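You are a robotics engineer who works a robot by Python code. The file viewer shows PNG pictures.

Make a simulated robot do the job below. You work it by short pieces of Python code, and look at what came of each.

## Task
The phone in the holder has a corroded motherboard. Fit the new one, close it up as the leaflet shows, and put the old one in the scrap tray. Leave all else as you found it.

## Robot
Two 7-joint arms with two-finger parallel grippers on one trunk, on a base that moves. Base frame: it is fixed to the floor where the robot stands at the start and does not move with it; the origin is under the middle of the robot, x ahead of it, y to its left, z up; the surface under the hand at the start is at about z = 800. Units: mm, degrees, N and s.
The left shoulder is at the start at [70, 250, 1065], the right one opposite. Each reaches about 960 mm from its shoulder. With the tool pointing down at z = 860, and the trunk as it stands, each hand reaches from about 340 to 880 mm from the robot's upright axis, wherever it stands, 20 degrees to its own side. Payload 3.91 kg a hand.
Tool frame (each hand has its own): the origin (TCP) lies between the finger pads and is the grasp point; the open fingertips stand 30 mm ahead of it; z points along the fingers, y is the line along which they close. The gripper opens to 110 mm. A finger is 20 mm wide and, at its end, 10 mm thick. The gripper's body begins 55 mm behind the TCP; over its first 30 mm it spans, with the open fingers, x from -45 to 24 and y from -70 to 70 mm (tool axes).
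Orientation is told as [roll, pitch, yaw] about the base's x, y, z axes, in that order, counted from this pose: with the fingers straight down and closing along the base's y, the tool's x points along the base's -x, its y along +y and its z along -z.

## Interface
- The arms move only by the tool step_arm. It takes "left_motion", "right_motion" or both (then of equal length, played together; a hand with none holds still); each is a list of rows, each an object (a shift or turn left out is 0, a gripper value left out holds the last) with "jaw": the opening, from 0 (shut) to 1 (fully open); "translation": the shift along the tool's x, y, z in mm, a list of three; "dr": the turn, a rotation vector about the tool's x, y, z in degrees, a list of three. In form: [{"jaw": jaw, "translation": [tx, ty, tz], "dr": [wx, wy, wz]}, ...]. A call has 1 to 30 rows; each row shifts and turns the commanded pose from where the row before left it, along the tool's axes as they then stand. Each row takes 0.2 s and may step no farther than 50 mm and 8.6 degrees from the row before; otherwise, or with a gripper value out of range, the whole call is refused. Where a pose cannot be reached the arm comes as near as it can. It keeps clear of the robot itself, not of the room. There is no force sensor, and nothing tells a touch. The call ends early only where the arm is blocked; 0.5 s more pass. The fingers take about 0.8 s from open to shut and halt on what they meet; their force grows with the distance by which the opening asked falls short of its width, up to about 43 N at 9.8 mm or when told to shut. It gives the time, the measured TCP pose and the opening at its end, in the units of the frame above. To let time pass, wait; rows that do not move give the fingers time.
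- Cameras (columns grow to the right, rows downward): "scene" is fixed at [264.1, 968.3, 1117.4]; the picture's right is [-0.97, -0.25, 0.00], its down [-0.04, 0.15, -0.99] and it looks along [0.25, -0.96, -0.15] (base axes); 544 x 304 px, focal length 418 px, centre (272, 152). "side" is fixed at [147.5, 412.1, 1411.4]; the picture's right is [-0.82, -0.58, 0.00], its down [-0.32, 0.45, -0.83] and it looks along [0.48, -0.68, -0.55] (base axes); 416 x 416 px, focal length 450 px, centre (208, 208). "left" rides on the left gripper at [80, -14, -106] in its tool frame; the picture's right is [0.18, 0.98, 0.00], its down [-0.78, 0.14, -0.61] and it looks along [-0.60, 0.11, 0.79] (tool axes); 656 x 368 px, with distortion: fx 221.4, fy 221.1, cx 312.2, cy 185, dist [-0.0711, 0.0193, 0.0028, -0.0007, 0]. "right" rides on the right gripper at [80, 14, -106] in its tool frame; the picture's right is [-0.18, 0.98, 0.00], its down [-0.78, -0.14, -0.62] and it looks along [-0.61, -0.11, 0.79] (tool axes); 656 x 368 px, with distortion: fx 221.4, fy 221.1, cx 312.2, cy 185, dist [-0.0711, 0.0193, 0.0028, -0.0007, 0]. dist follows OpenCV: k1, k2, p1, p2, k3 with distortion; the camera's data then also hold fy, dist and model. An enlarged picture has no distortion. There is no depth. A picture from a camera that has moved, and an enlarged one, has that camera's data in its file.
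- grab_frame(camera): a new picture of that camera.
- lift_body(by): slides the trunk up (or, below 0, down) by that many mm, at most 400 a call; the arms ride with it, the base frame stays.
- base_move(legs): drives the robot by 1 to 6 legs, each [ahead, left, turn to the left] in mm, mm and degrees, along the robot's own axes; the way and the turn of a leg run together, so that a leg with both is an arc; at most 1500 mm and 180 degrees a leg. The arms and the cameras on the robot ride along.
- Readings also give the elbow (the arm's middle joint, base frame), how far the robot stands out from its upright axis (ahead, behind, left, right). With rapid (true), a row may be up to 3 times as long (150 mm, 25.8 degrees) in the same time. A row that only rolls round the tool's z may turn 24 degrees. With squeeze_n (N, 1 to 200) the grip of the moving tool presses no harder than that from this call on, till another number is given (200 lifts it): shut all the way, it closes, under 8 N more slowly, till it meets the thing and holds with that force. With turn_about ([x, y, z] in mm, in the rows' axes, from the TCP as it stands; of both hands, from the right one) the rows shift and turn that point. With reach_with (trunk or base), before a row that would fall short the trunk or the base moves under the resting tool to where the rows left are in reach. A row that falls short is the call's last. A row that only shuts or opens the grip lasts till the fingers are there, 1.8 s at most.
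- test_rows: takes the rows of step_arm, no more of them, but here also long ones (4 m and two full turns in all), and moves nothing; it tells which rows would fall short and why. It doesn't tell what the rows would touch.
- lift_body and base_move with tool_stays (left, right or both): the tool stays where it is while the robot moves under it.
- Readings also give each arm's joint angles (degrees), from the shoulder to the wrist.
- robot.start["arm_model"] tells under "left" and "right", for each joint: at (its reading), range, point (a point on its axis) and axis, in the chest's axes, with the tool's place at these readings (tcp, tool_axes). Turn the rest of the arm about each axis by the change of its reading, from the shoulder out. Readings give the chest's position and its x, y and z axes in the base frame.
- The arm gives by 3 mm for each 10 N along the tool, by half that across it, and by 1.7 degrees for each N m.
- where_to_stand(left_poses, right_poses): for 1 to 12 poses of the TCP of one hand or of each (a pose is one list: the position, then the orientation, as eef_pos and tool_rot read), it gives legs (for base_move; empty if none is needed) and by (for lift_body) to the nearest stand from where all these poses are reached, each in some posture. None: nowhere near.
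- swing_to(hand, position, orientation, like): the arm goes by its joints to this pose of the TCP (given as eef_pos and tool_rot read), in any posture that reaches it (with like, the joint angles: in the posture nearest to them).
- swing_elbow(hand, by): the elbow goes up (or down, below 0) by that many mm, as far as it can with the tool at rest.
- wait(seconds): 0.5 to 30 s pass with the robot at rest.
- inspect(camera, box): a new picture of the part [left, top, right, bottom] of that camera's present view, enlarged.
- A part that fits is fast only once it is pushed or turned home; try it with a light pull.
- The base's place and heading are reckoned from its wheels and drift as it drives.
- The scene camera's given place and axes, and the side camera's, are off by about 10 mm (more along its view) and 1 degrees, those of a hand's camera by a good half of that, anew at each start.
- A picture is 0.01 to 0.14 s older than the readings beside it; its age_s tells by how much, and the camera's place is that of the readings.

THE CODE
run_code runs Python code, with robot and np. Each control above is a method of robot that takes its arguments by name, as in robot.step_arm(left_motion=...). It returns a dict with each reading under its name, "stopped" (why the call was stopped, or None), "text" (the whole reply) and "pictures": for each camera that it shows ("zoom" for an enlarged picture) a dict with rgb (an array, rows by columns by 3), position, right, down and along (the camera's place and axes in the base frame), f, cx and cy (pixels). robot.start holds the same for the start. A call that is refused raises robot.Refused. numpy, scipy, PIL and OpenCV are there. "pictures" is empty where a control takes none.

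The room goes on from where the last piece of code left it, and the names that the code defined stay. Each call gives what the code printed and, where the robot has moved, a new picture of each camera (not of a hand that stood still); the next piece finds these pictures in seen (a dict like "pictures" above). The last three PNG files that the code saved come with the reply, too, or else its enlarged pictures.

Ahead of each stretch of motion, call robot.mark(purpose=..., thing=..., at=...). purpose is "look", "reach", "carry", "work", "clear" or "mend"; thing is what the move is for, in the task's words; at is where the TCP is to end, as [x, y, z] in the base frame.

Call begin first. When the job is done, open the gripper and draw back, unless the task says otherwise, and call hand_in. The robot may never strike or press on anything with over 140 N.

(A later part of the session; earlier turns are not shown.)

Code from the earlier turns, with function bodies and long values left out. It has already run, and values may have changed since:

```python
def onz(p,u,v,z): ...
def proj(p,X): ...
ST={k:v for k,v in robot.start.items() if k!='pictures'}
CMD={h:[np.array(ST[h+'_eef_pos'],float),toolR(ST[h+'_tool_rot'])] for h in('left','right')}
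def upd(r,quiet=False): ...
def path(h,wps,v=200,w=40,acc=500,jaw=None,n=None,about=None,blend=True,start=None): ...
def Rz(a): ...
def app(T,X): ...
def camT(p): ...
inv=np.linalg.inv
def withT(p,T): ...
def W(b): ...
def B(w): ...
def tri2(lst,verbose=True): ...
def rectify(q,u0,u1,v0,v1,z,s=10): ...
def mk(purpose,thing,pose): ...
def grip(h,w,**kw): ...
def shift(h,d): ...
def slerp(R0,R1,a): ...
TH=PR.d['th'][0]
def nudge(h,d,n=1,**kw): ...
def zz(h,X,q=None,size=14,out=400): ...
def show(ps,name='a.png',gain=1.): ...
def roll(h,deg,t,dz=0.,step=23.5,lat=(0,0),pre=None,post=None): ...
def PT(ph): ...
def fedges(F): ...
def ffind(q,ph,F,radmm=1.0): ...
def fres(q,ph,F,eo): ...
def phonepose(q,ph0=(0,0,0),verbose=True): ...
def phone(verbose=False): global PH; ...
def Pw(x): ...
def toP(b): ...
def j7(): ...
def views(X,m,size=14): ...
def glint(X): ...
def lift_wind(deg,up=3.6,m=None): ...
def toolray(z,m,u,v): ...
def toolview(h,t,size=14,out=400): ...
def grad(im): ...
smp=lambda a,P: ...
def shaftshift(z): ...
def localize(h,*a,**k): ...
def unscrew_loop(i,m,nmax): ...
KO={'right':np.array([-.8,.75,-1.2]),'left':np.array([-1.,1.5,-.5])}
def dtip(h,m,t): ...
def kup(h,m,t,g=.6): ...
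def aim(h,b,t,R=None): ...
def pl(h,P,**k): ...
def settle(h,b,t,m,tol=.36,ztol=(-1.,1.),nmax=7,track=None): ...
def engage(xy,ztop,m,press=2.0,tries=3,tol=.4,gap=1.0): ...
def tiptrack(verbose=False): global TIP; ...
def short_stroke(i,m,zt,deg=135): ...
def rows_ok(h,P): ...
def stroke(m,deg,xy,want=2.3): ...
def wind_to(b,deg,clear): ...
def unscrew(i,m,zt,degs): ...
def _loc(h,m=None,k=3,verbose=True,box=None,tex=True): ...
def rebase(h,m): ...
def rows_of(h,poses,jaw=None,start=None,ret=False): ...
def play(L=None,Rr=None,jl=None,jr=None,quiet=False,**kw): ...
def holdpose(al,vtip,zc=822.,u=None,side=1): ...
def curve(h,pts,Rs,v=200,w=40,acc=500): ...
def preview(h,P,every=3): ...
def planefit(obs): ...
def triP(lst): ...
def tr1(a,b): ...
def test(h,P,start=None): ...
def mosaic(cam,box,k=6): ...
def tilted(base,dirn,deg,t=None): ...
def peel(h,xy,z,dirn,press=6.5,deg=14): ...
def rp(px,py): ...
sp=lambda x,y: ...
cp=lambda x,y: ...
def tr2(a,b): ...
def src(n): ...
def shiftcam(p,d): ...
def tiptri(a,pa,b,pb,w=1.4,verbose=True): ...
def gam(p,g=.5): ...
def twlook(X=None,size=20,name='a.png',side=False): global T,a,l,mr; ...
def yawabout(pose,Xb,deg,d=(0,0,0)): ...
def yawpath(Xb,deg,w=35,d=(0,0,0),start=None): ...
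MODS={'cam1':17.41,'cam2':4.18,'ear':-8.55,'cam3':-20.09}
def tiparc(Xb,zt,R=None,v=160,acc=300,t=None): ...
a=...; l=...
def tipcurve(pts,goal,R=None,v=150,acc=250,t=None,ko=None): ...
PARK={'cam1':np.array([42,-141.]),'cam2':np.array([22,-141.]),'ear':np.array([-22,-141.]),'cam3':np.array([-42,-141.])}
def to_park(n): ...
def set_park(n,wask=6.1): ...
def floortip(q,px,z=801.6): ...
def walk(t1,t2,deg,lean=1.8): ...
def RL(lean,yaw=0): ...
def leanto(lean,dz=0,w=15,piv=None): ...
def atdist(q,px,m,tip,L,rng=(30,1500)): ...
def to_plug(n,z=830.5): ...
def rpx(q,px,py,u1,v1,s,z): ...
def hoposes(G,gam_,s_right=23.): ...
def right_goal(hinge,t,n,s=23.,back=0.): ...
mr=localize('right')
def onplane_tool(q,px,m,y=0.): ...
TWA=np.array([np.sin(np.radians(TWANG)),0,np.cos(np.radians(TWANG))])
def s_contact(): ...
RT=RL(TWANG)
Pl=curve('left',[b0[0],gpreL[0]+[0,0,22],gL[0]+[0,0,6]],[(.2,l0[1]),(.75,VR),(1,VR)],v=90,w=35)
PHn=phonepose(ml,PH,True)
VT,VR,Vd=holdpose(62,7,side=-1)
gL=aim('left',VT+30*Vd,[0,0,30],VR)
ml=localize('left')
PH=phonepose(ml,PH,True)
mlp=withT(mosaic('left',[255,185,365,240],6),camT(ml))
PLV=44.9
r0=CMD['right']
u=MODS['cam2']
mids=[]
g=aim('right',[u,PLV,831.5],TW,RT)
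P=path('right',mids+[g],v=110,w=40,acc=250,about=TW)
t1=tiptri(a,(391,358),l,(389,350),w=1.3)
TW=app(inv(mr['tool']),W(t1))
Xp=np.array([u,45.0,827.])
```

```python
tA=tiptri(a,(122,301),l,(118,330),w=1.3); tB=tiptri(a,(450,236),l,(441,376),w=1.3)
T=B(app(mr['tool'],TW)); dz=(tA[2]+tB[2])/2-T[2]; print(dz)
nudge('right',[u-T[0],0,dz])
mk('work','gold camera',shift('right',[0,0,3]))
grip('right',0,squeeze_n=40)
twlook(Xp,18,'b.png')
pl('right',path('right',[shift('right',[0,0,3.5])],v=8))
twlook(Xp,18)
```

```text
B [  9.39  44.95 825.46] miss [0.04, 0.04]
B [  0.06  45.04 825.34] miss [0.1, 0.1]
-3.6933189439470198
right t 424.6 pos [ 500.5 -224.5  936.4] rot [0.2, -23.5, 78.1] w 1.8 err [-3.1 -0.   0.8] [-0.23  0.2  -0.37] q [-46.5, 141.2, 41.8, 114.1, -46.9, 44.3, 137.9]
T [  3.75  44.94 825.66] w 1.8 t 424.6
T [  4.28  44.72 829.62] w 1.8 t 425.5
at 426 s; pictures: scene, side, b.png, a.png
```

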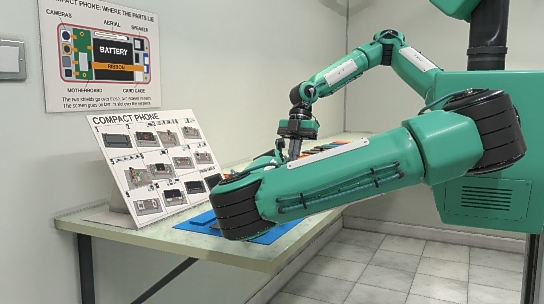

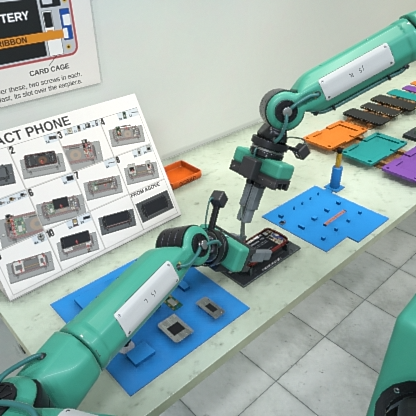

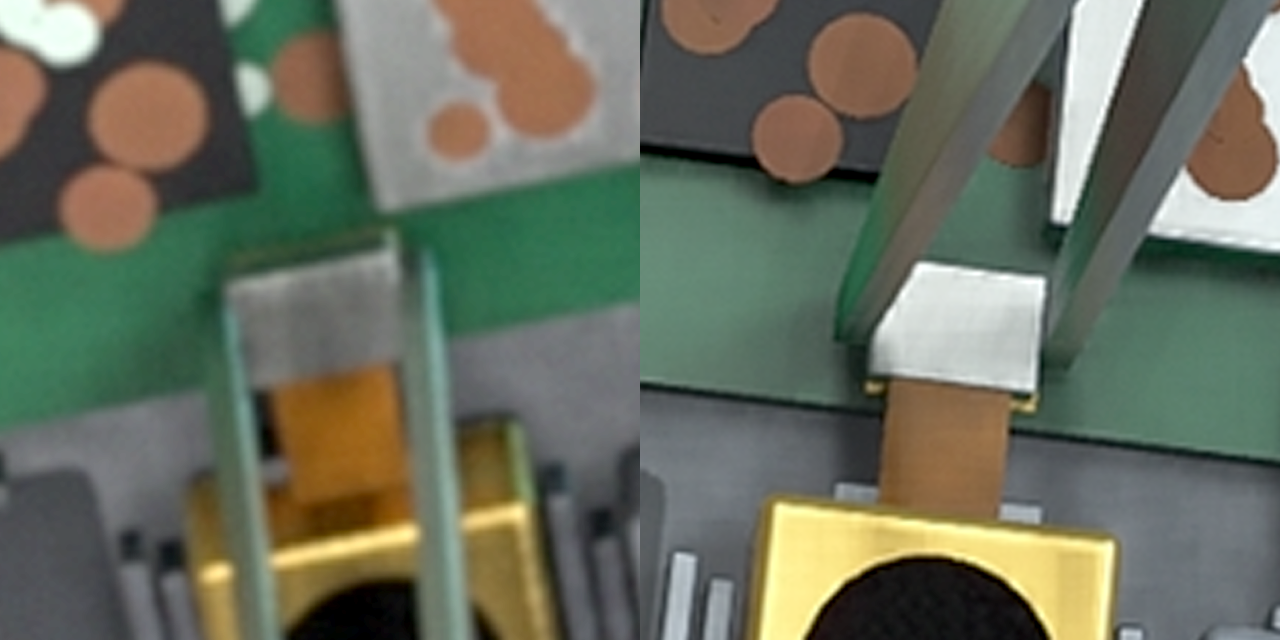

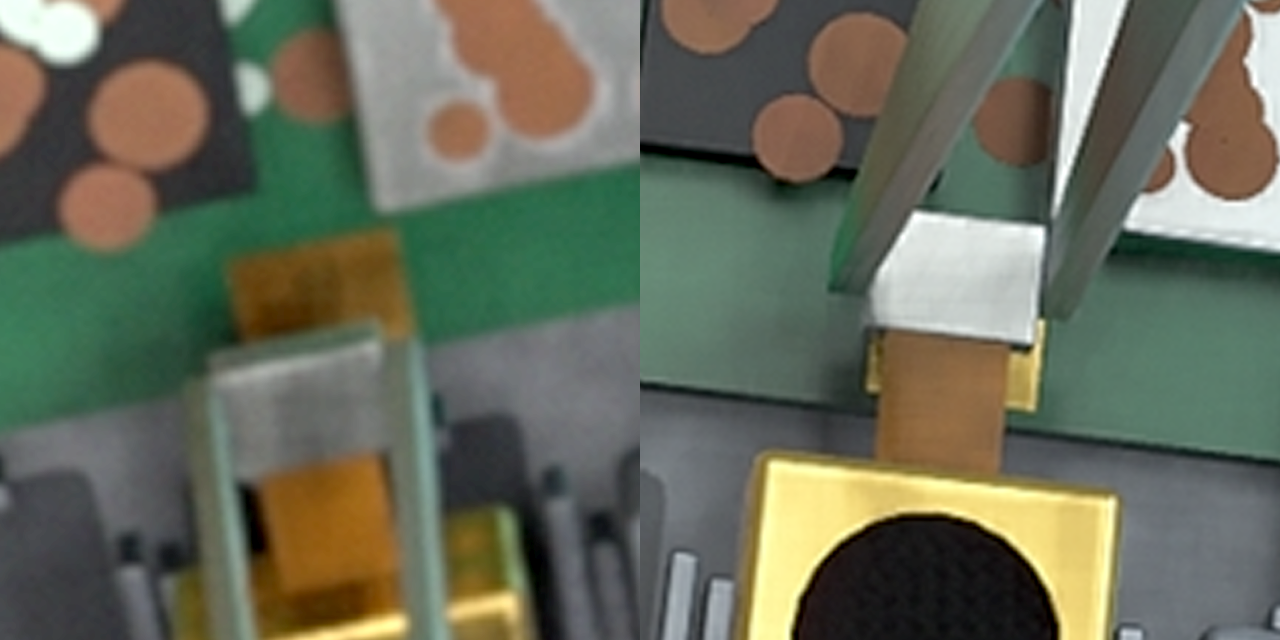

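```python
tA=tiptri(a,(197,378),l,(208,293),w=1.3); tB=tiptri(a,(398,342),l,(420,318),w=1.3)
TW=app(inv(mr['tool']),W((tA+tB)/2)); print(TW)
KO_MAT=np.array([-0.6,-0.2,1.0]); KO_PH=np.array([-1.2,0.1,0.4])
PARK['cam2']=np.array([21,-141.])
to_park('cam2')
```

```text
B [  7.38  44.77 829.62] miss [0.07, 0.07]
B [  1.59  44.75 829.84] miss [0.18, 0.18]
[ 31.72429365  -0.25221498 106.58804626]
[[5.0, 45.0, 834.0], [5.0, 39.0, 845.0], [5.0, 15.0, 845.0], [5.0, -14.0, 845.0], [7.0, -43.0, 845.0], [11.0, -72.0, 845.0], [16.0, -101.0, 845.0], [20.0, -130.0, 843.0], [22.0, -141.0, 823.0], [22.0, -141.0, 809.0], [22.0, -141.0, 805.0]]
every row is in reach
T [  22.68 -141.98  804.43] w 1.8 t 428.0
at 428 s; pictures: scene, right, side, a.png
```

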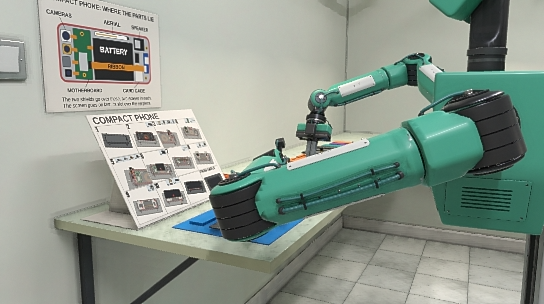

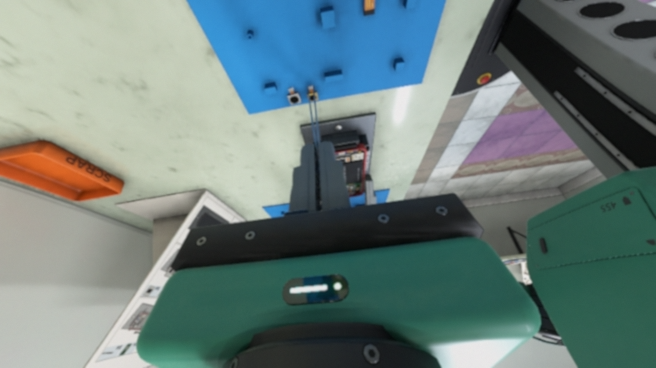

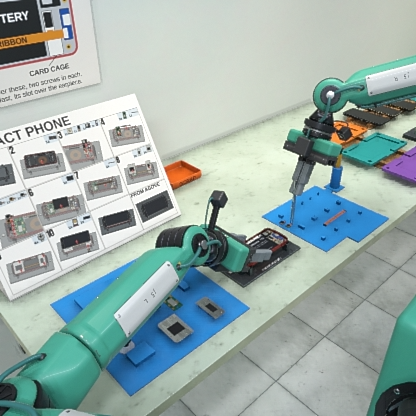

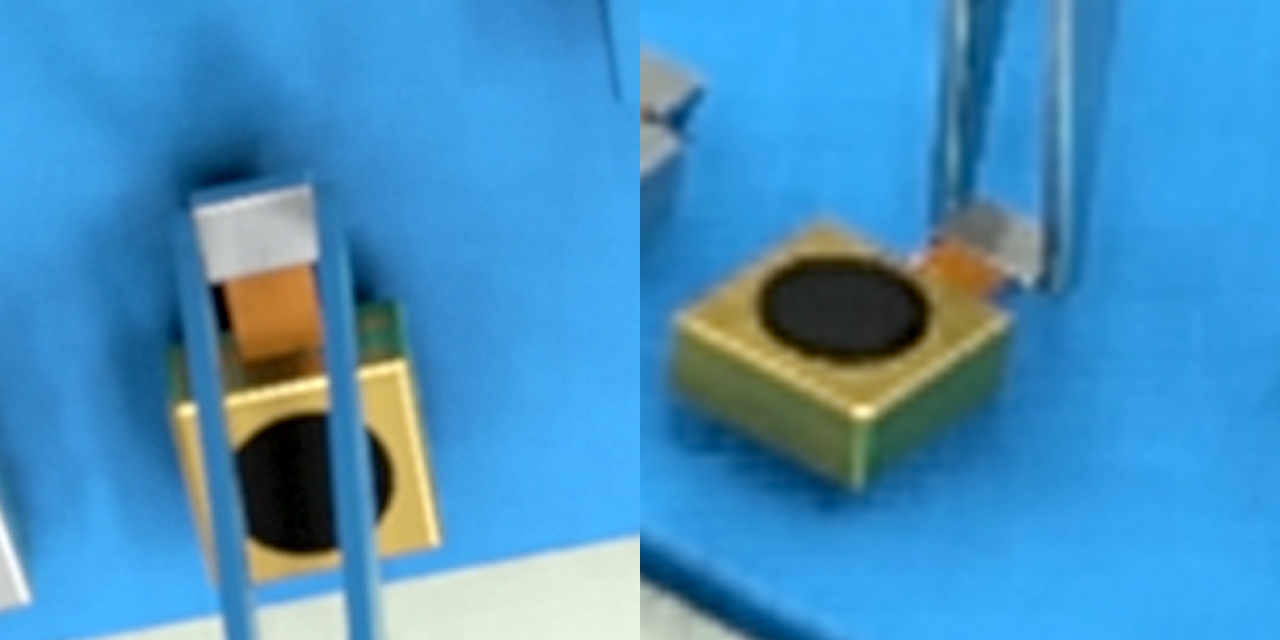

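```python
set_park('cam2',3.6)
print(Rz(-TH)@mr['tool'][:3,:3]@TWA)
```

```text
right t 429.3 pos [ 481.  -410.   914.1] rot [0.1, -23.6, 78.3] w 3.4 err [-1.5 -0.6  1.1] [-0.15  0.09 -0.21] q [-41.9, 119.7, 32.4, 108.0, -50.6, 58.5, 117.5]
T [  22.56 -141.08  803.24] w 3.4 t 429.3
[-0.00352343 -0.00544886 -0.99997895]
at 429 s; pictures: scene, side, a.png
```

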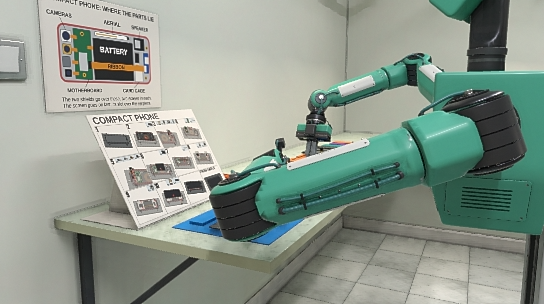

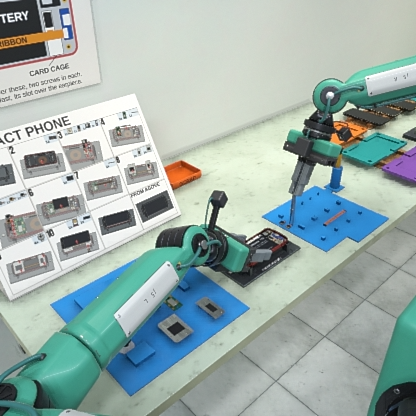

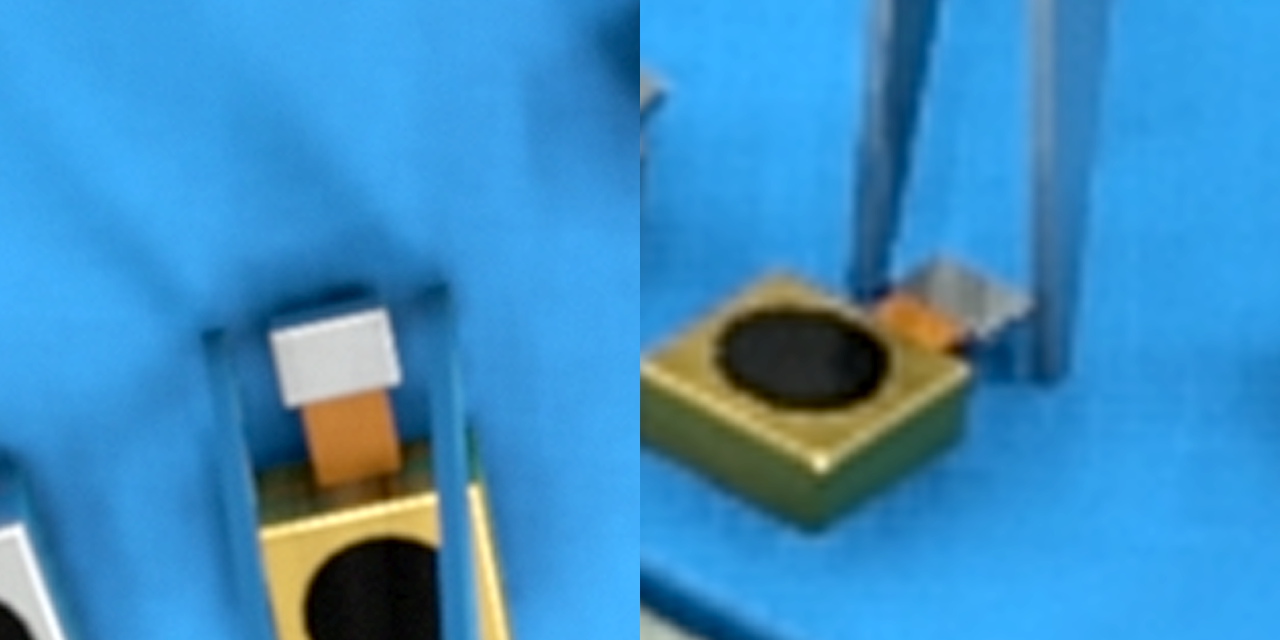

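```python
tA=B(tri2([(shiftcam(a,[0,.65,0]),214,332),(l,226,305)])); tB=B(tri2([(shiftcam(a,[0,.65,0]),436,286),(l,408,382)]))
Xq=np.array([22.6,-141.5,803])
pl('right',path('right',[shift('right',[0,0,4])],v=10))
twlook(Xq,26,side=True)
```

```text
B [  26.91 -141.15  801.06] miss [0.16, 0.16]
B [  17.82 -141.56  801.64] miss [0.01, 0.01]
T [  21.02 -140.76  806.88] w 3.4 t 430.2
at 430 s; pictures: scene, right, side, a.png
```

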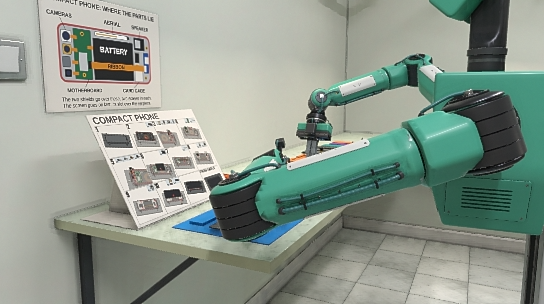

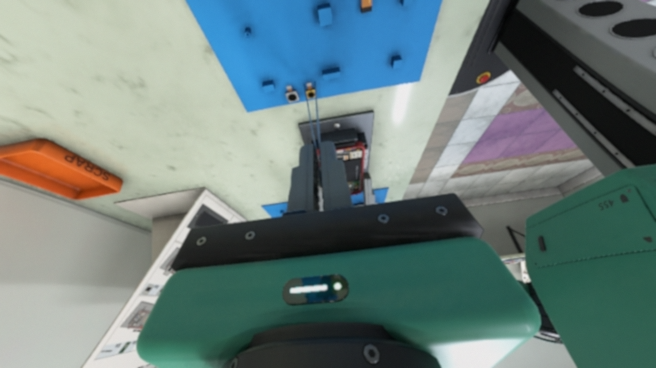

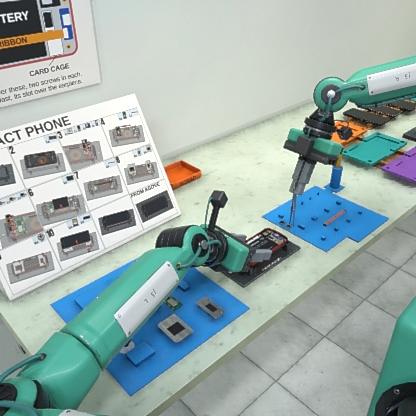

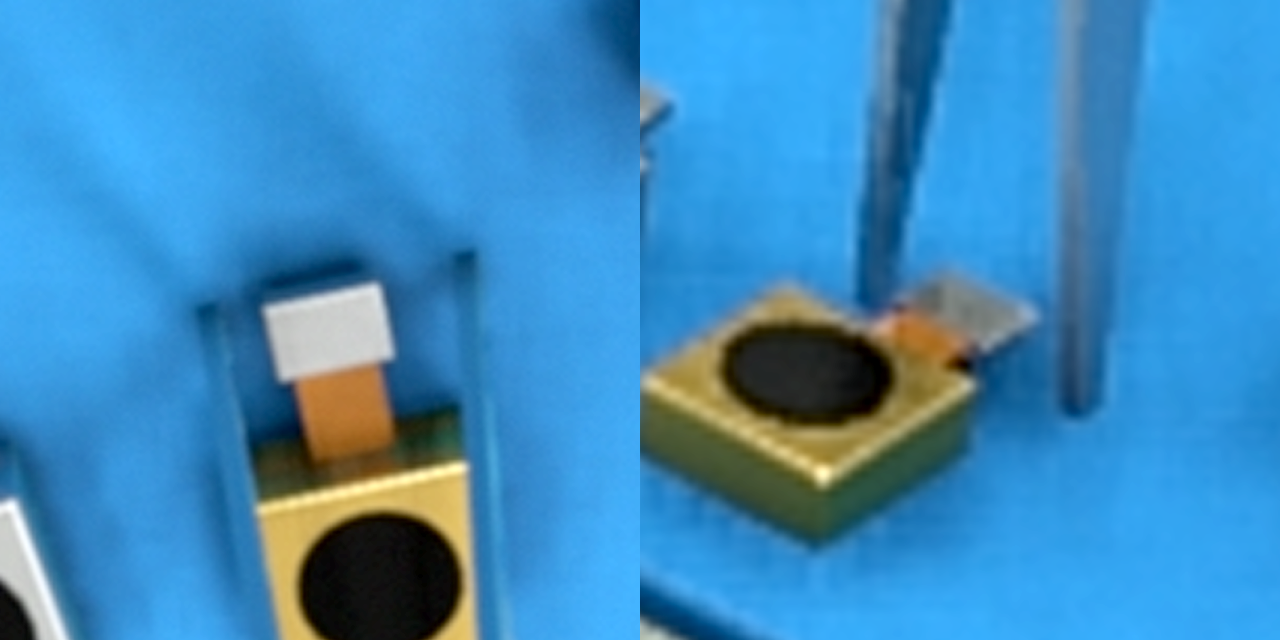

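```python
nudge('right',[1.3,0,0])
grip('right',0,squeeze_n=10); grip('right',3.1)
twlook(Xq,20,side=True)
```

```text
right t 431.9 pos [ 480.8 -410.8  917.2] rot [0.0, -23.3, 78.3] w 1.8 err [-3.  -1.1  0.1] [-0.46  0.06 -0.25] q [-41.7, 119.5, 33.2, 108.1, -51.2, 59.3, 118.4]
right t 433.1 pos [ 481.4 -411.5  918.3] rot [0.2, -23.5, 78.2] w 1.7 err [-2.4 -1.8  1.2] [-0.23  0.2  -0.27] q [-41.9, 119.5, 33.3, 107.9, -50.9, 59.5, 118.1]
right loc n 13 0 98 med 0.18 None 0.2 sd 0.05 B [  22.93 -154.48  918.87] -cmd [0.27 0.19 1.88] [-0.41 -0.07  0.09]
T [  23.25 -141.3   808.44] w 1.7 t 433.1
at 434 s; pictures: scene, side, a.png
```

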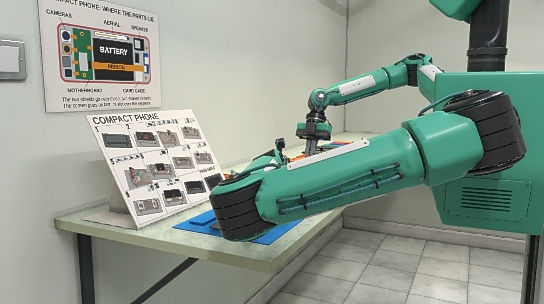

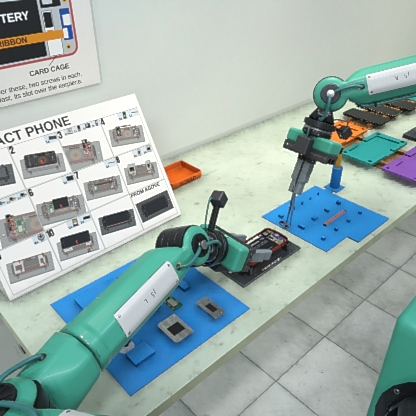

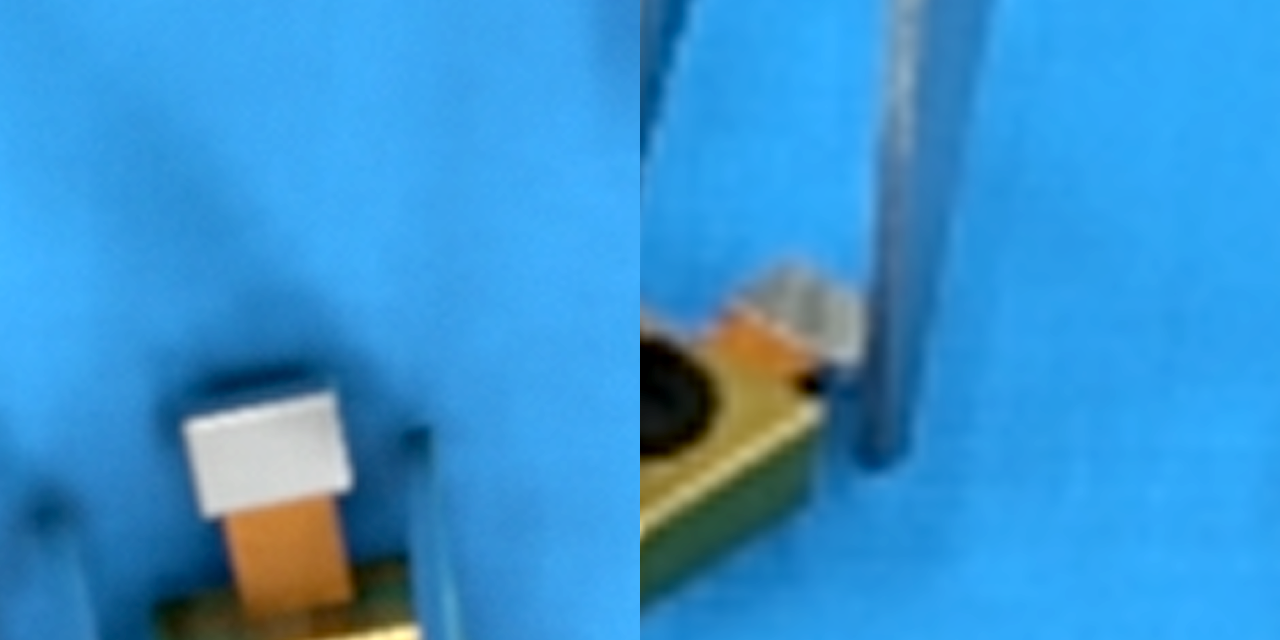

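```python
r=robot.wait(seconds=0.5); upd(r); print(ST['right_width'],ST['time_s'])
twlook([24,-139,803],26,side=True)
show([gam(zz('side',[23,-141,860],None,140,800),.8)],'b.png')
```

```text
3.7 435.0
T [  23.75 -141.37  807.89] w 3.7 t 435.0
at 435 s; pictures: scene, side, a.png, b.png
```

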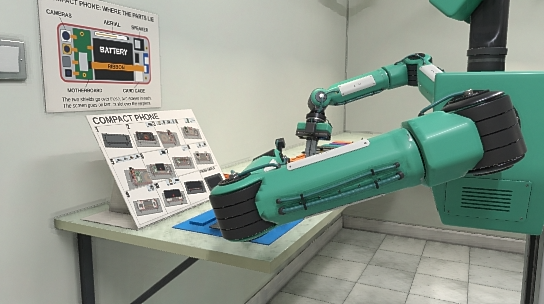

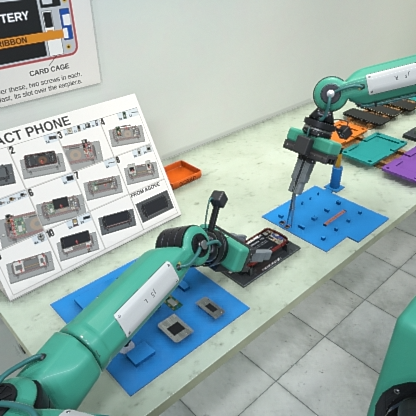

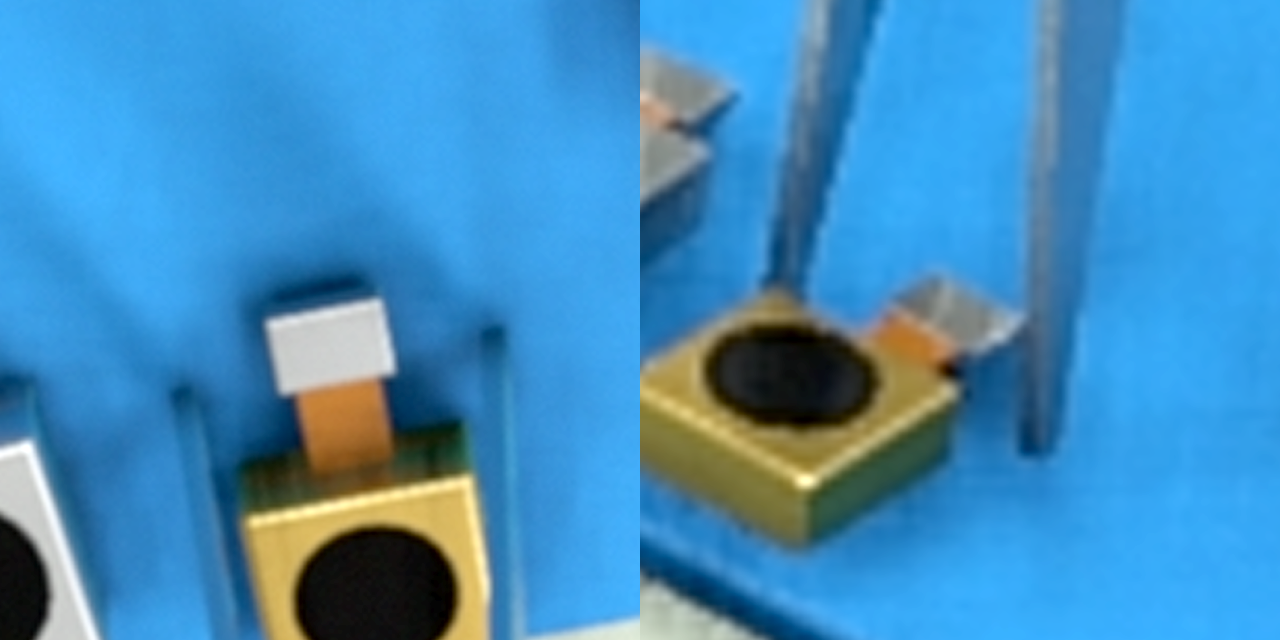

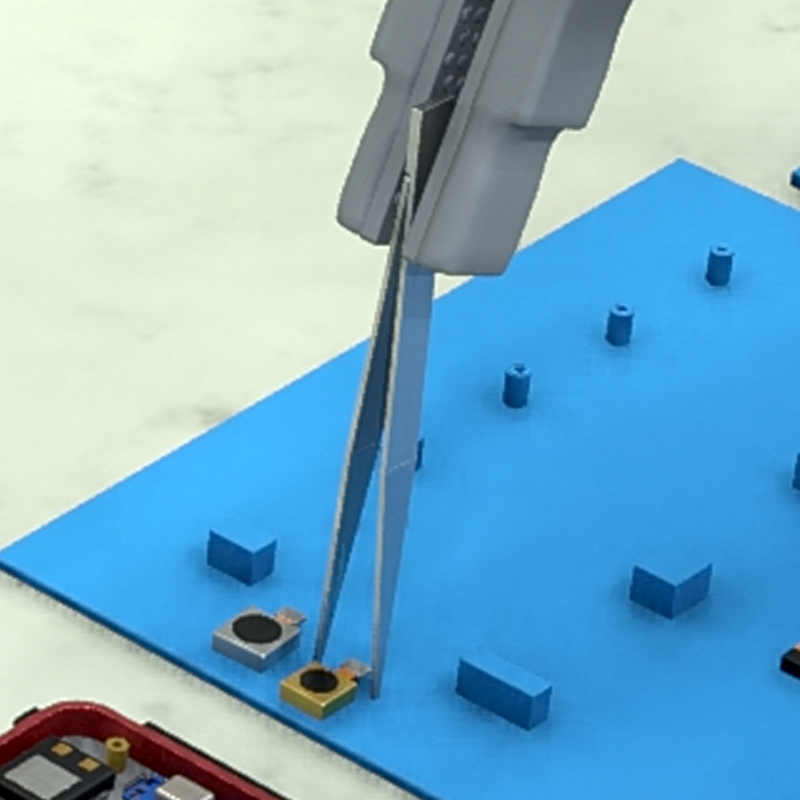

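```python
tA=floortip(a,(184,392)); tB=floortip(a,(491,328)); print(tA,tB,B(onz(a,265,320,803.2)),B(onz(a,380,297,803.2)))
def tw_state(tA,tB,m):
    "tips on the floor -> s of the contact, and where the pads' axis point stands"
    ax=B(app(m['tool'],AXN)); mid=(tA+tB)/2; s=105.5-(ax[2]-mid[2])+4.45*TWA[0]/TWA[2]; g=np.linalg.norm(tA-tB)-1
    print('s',round(s,1),'gap',round(g,1),'N',round((13.9-g)/s,3),'w',round(2+g*s/105,2),'pad-tips',(ax-mid).round(1)); return s,g,ax-mid
AXN=np.array([-1.6,0,30.])
s_,g_,off=tw_state(tA,tB,mr)
H=(tA+tB)/2+[0,0,117.5]; sd=zz('side',H+[0,0,-12],None,50,700); show([gam(sd,.8)]); print(proj(sd,W(H+[off[0]*1.3,4.45,0])),proj(sd,W(H+[off[0]*1.3,1.45,0])))
```

```text
[  30.17830493 -135.13706635  801.52946642] [  17.26376227 -135.33920487  801.52859043] [  26.17817974 -139.57557344  803.12723802] [  21.43456472 -139.59966074  803.12694297]
s 17.6 gap 11.9 N 0.113 w 3.99 pad-tips [-0.5 -5.6 89.9]
[334.87176818 228.70702782] [361.3437344  214.22415661]
at 435 s; pictures: a.png
```

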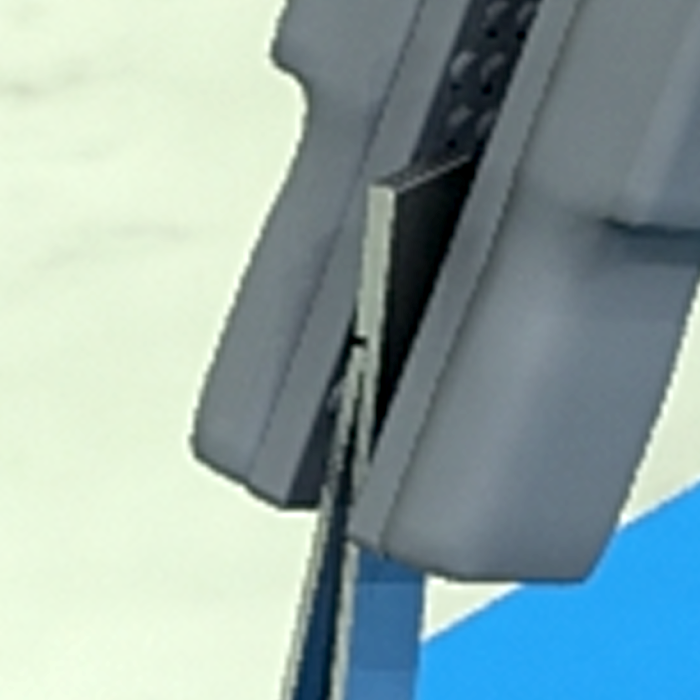

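```python
pl('right',path('right',[shift('right',[0.5,5.0,-3.8])],v=10))
twlook([24,-139,803],26,side=True)
H=(tA+tB)/2+[0,0,117.5]; sd=zz('side',H+[0,0,-12],None,50,700); show([gam(sd,.8)],'b.png'); print(proj(sd,W(H+[0,4.45,0])),proj(sd,W(H+[0,1.45,0])))
```

```text
T [  23.55 -136.37  804.16] w 3.7 t 436.2
[327.72194044 225.44111483] [354.19580757 210.96974816]
at 436 s; pictures: scene, right, side, a.png, b.png
```

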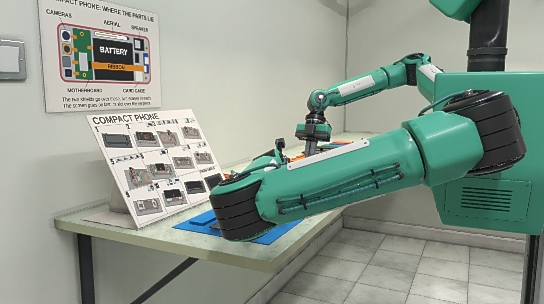

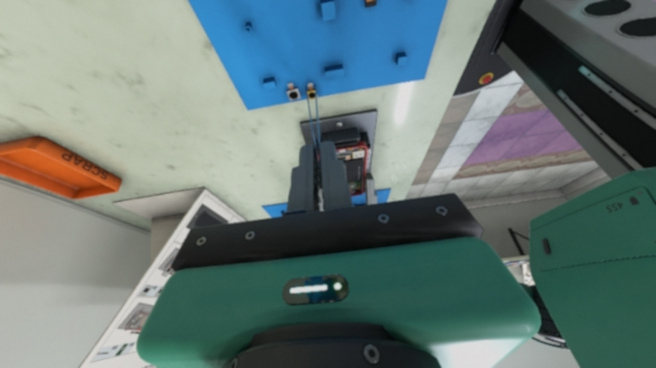

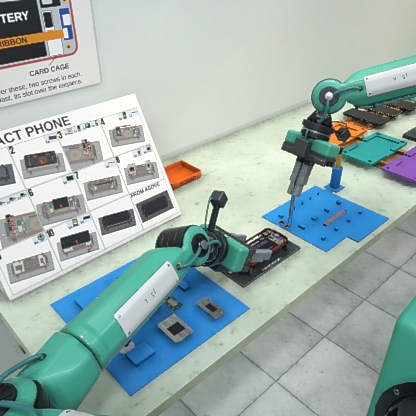

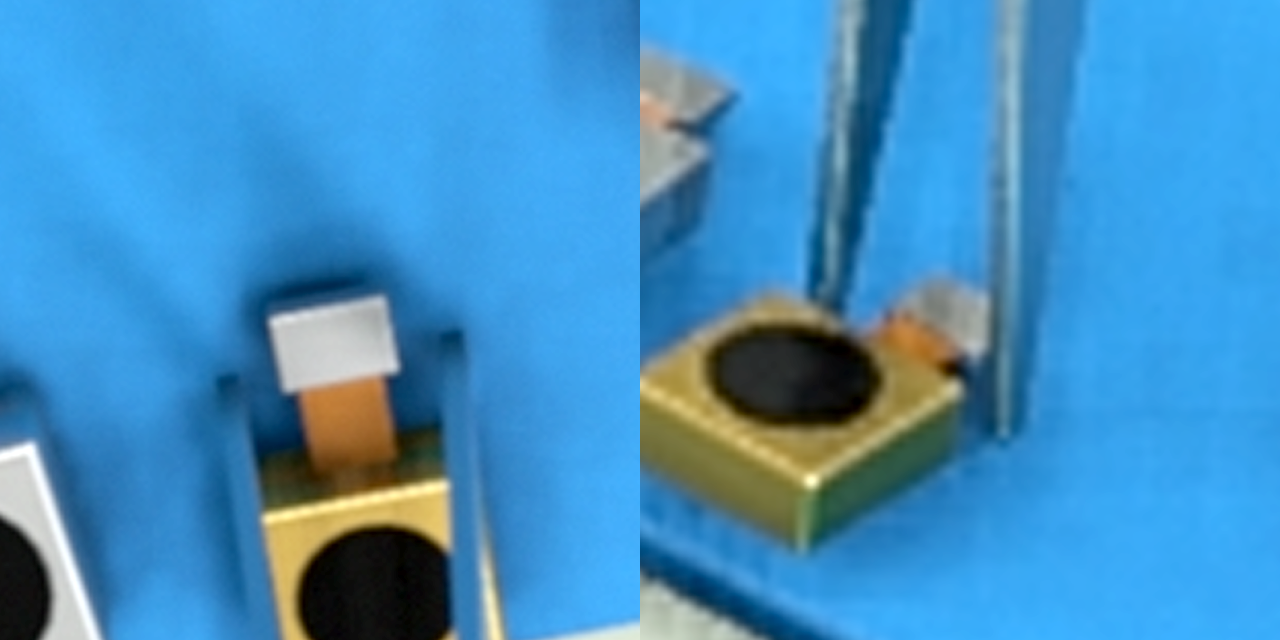

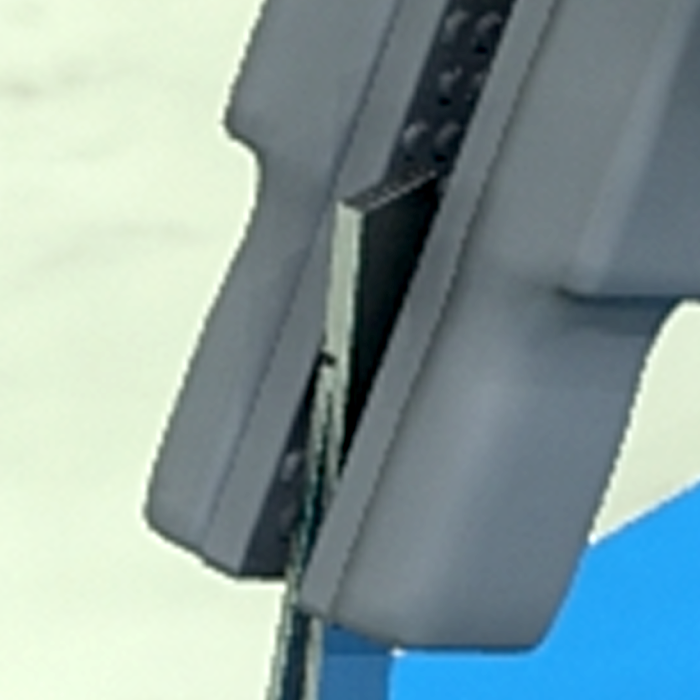

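```python
tA=floortip(a,(228,378)); tB=floortip(a,(451,333)); s_,g_,off=tw_state(tA,tB,mr)
kup('right',mr,AXN,1.)
s1=shift('right',[1.8-off[0],1.3,0]); s2=(s1[0]+[0,0,2.2],s1[1])
P=[s1,s2]+yawpath(tA,35,w=30,start=s2)
if test('right',P):
    mk('clear','gold camera',P[-1]); pl('right',P); twlook([24,-139,803],26,side=True)
```

```text
s 21.3 gap 8.4 N 0.26 w 3.7 pad-tips [-0.4 -0.4 86.2]
every row is in reach
T [  26.05 -135.91  805.8 ] w 3.7 t 438.4
at 438 s; pictures: scene, right, side, a.png
```

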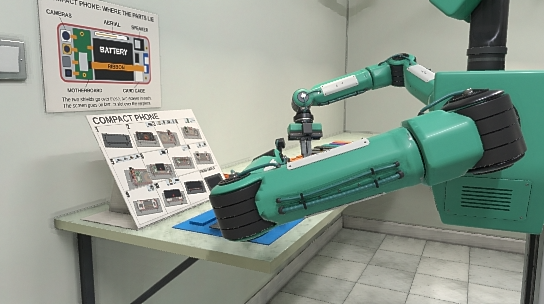

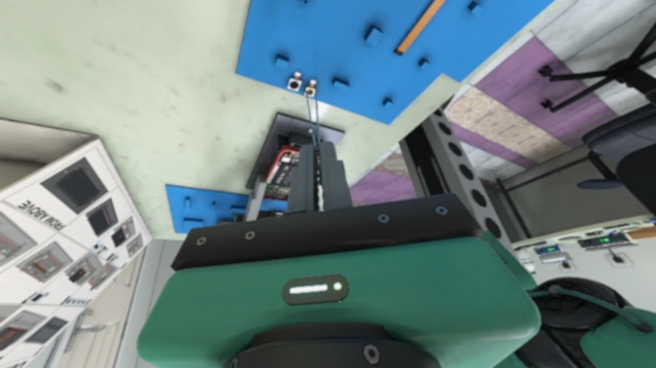

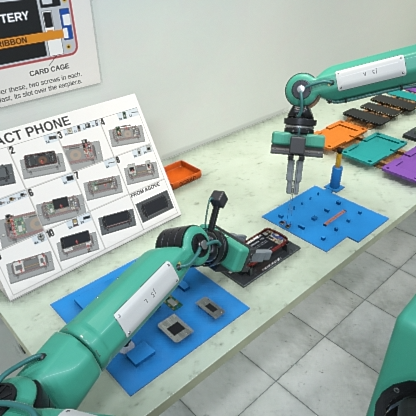

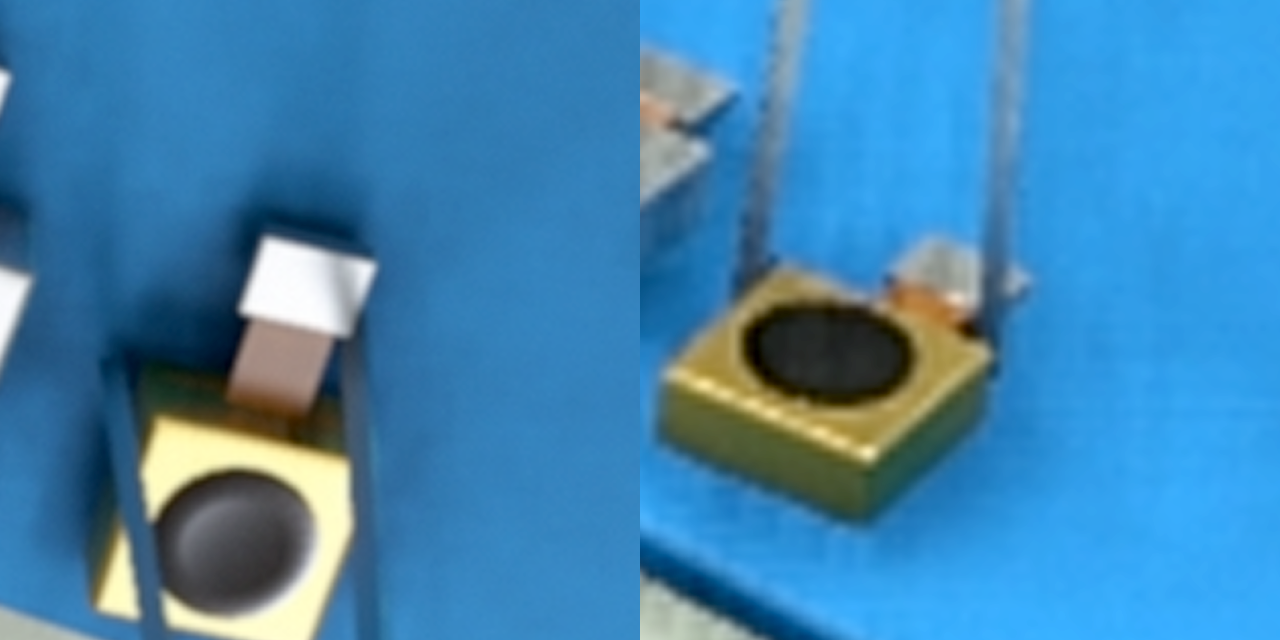

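```python
e_=np.array([-np.sin(np.radians(35)),np.cos(np.radians(35)),0])*.65
tA=B(onz(a,114,356,801.6))+e_; tB=B(onz(a,348,330,801.6))+e_; print(tA,tB); s_,g_,off=tw_state(tA,tB,mr)
for px in ((262,235),(377,262),(350,336),(238,310)): print(B(onz(a,*px,803.2)).round(1))
for px in ((157,418),(352,463),(95,605)): print(B(onz(a,*px,805.1)).round(1))
show([gam(rectify(a,10,38,-148,-120,801.6,22),.7),gam(zz('left',[24,-136,803],ml,28,616),.8)])
H=(tA+tB)/2+[0,0,105]; sd=zz('side',H+[0,0,-45],None,140,800); show([gam(sd,.8)],'b.png')
```

```text
[  30.21214774 -132.85759334  801.53079358] [  21.78694547 -137.58574929  801.52777472]
s 19.7 gap 8.7 N 0.266 w 3.62 pad-tips [ 0.  -0.6 87.8]
[  27.9 -141.6  803.1]
[  23.  -142.3  803.1]
[  22.6 -138.9  803.1]
[  27.3 -138.2  803.1]
[  29.  -133.7  805. ]
[  20.7 -134.8  805. ]
[  27.8 -124.5  805. ]
at 438 s; pictures: a.png, b.png
```

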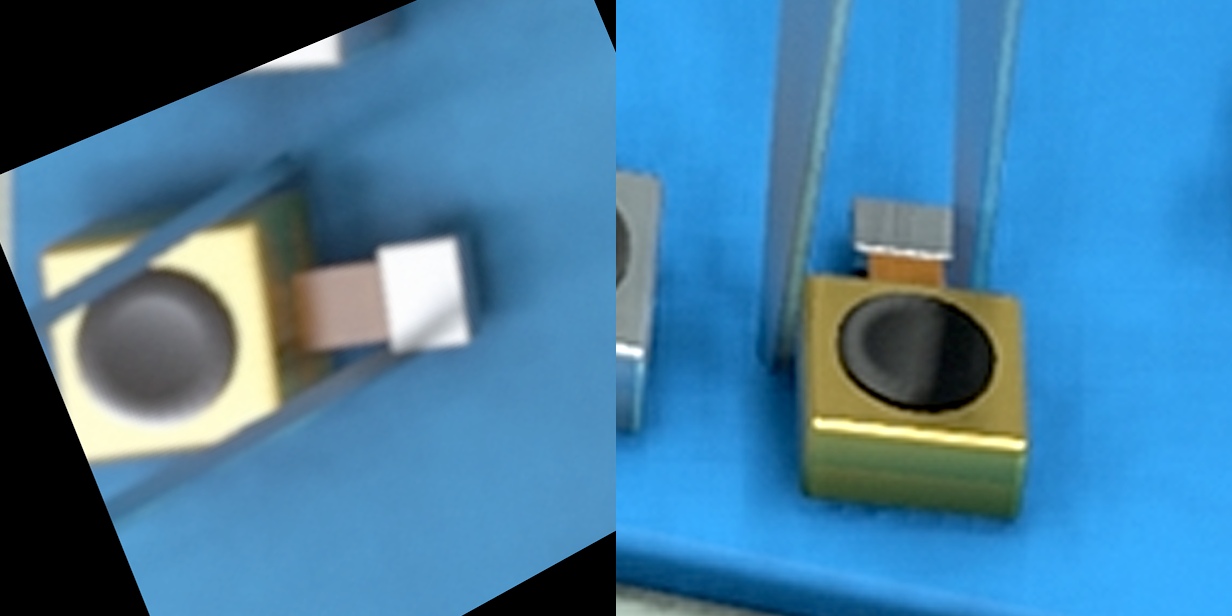

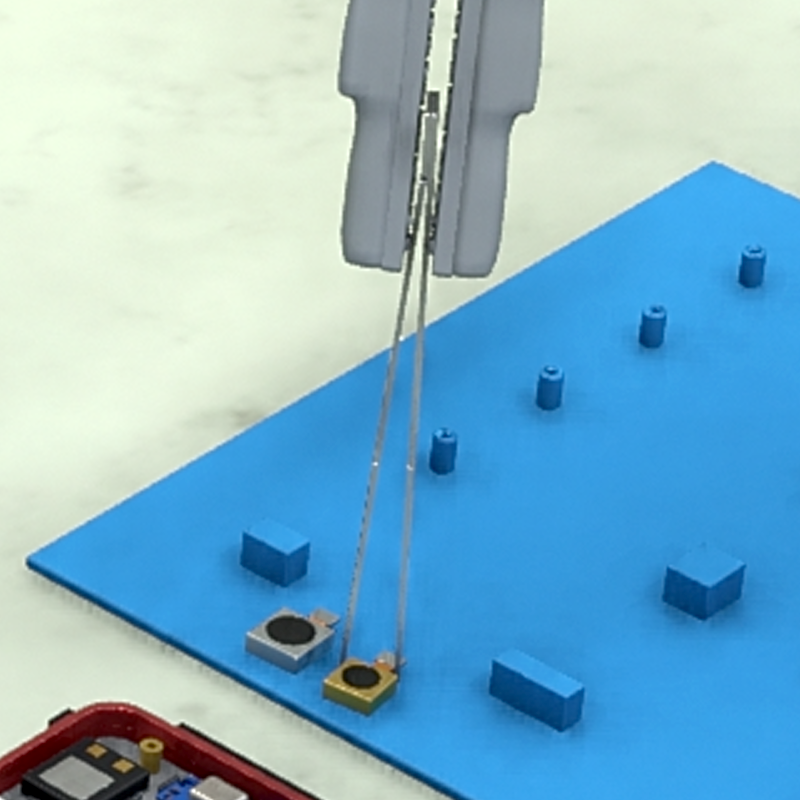

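```python
a=zz('right',[27,-135,802],mr,16,700); l=zz('left',[27,-135,802],ml,16,700); show([gam(a,.6),gam(l,.7)])
```

```text
at 438 s; pictures: a.png
```

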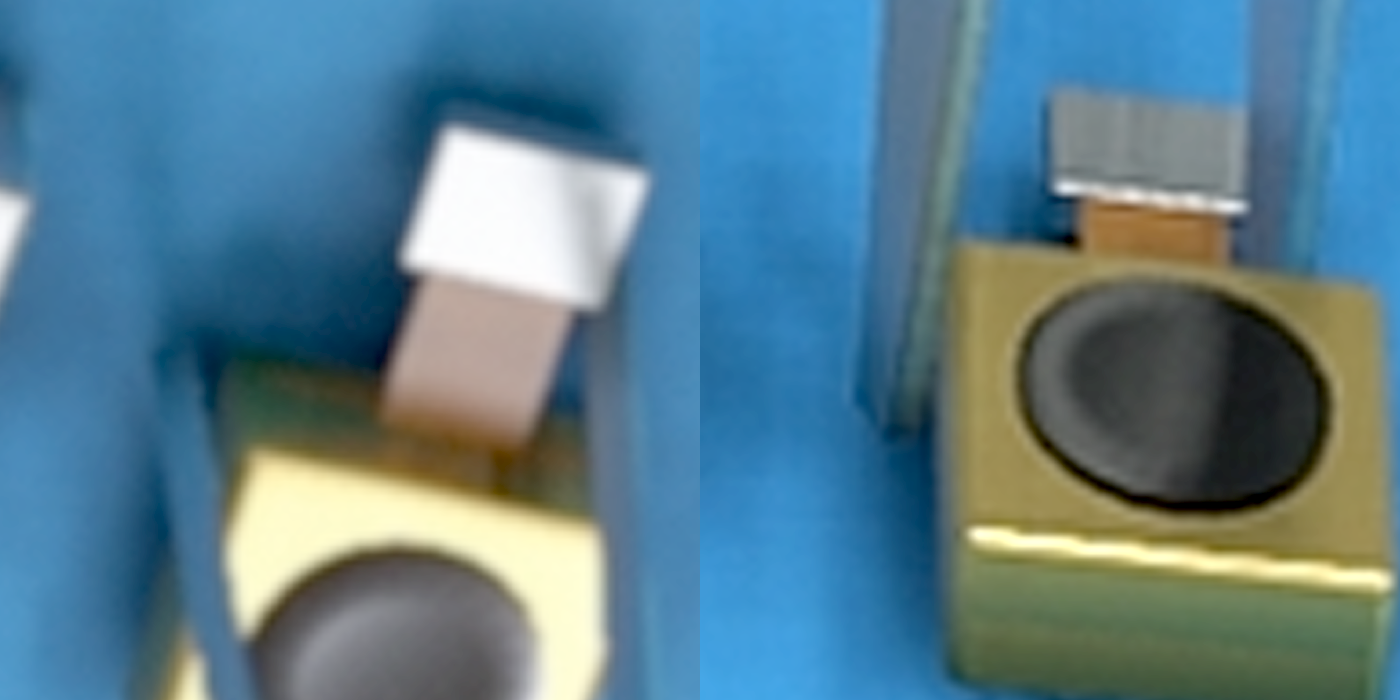

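```python
tA=B(tri2([(shiftcam(a,e_),172,350),(shiftcam(l,-e_),205,428)]))
tri2([(a,445,125),(l,352,90)]); tri2([(a,402,268),(l,352,183)])
```

```text
B [  30.28 -132.64  801.55] miss [0.04, 0.04]
B [  27.88 -141.74  803.34] miss [0.01, 0.01]
B [  27.44 -138.34  803.61] miss [0.06, 0.06]
at 438 s; pictures: none, as the robot has not moved
```

```python
eAB=np.array([-np.cos(np.radians(35)),-np.sin(np.radians(35)),0]); tB=tA+9.7*eAB; print(tB)
s_,g_,off=tw_state(tA,tB,mr); kup('right',mr,AXN,1.)
d=eAB*(2.0-off@eAB); s1=shift('right',d+[0,0,0.8])
P=[s1]+yawpath(tB,-69,w=32,start=s1)
if test('right',P):
    pl('right',P); twlook([25,-141,803],26)
```

```text
[  22.33635337 -138.20078366  801.55187054]
s 19.7 gap 8.7 N 0.264 w 3.63 pad-tips [-0.3 -0.5 87.8]
every row is in reach
T [  23.29 -140.86  807.18] w 3.7 t 441.4
at 441 s; pictures: scene, right, side, a.png
```

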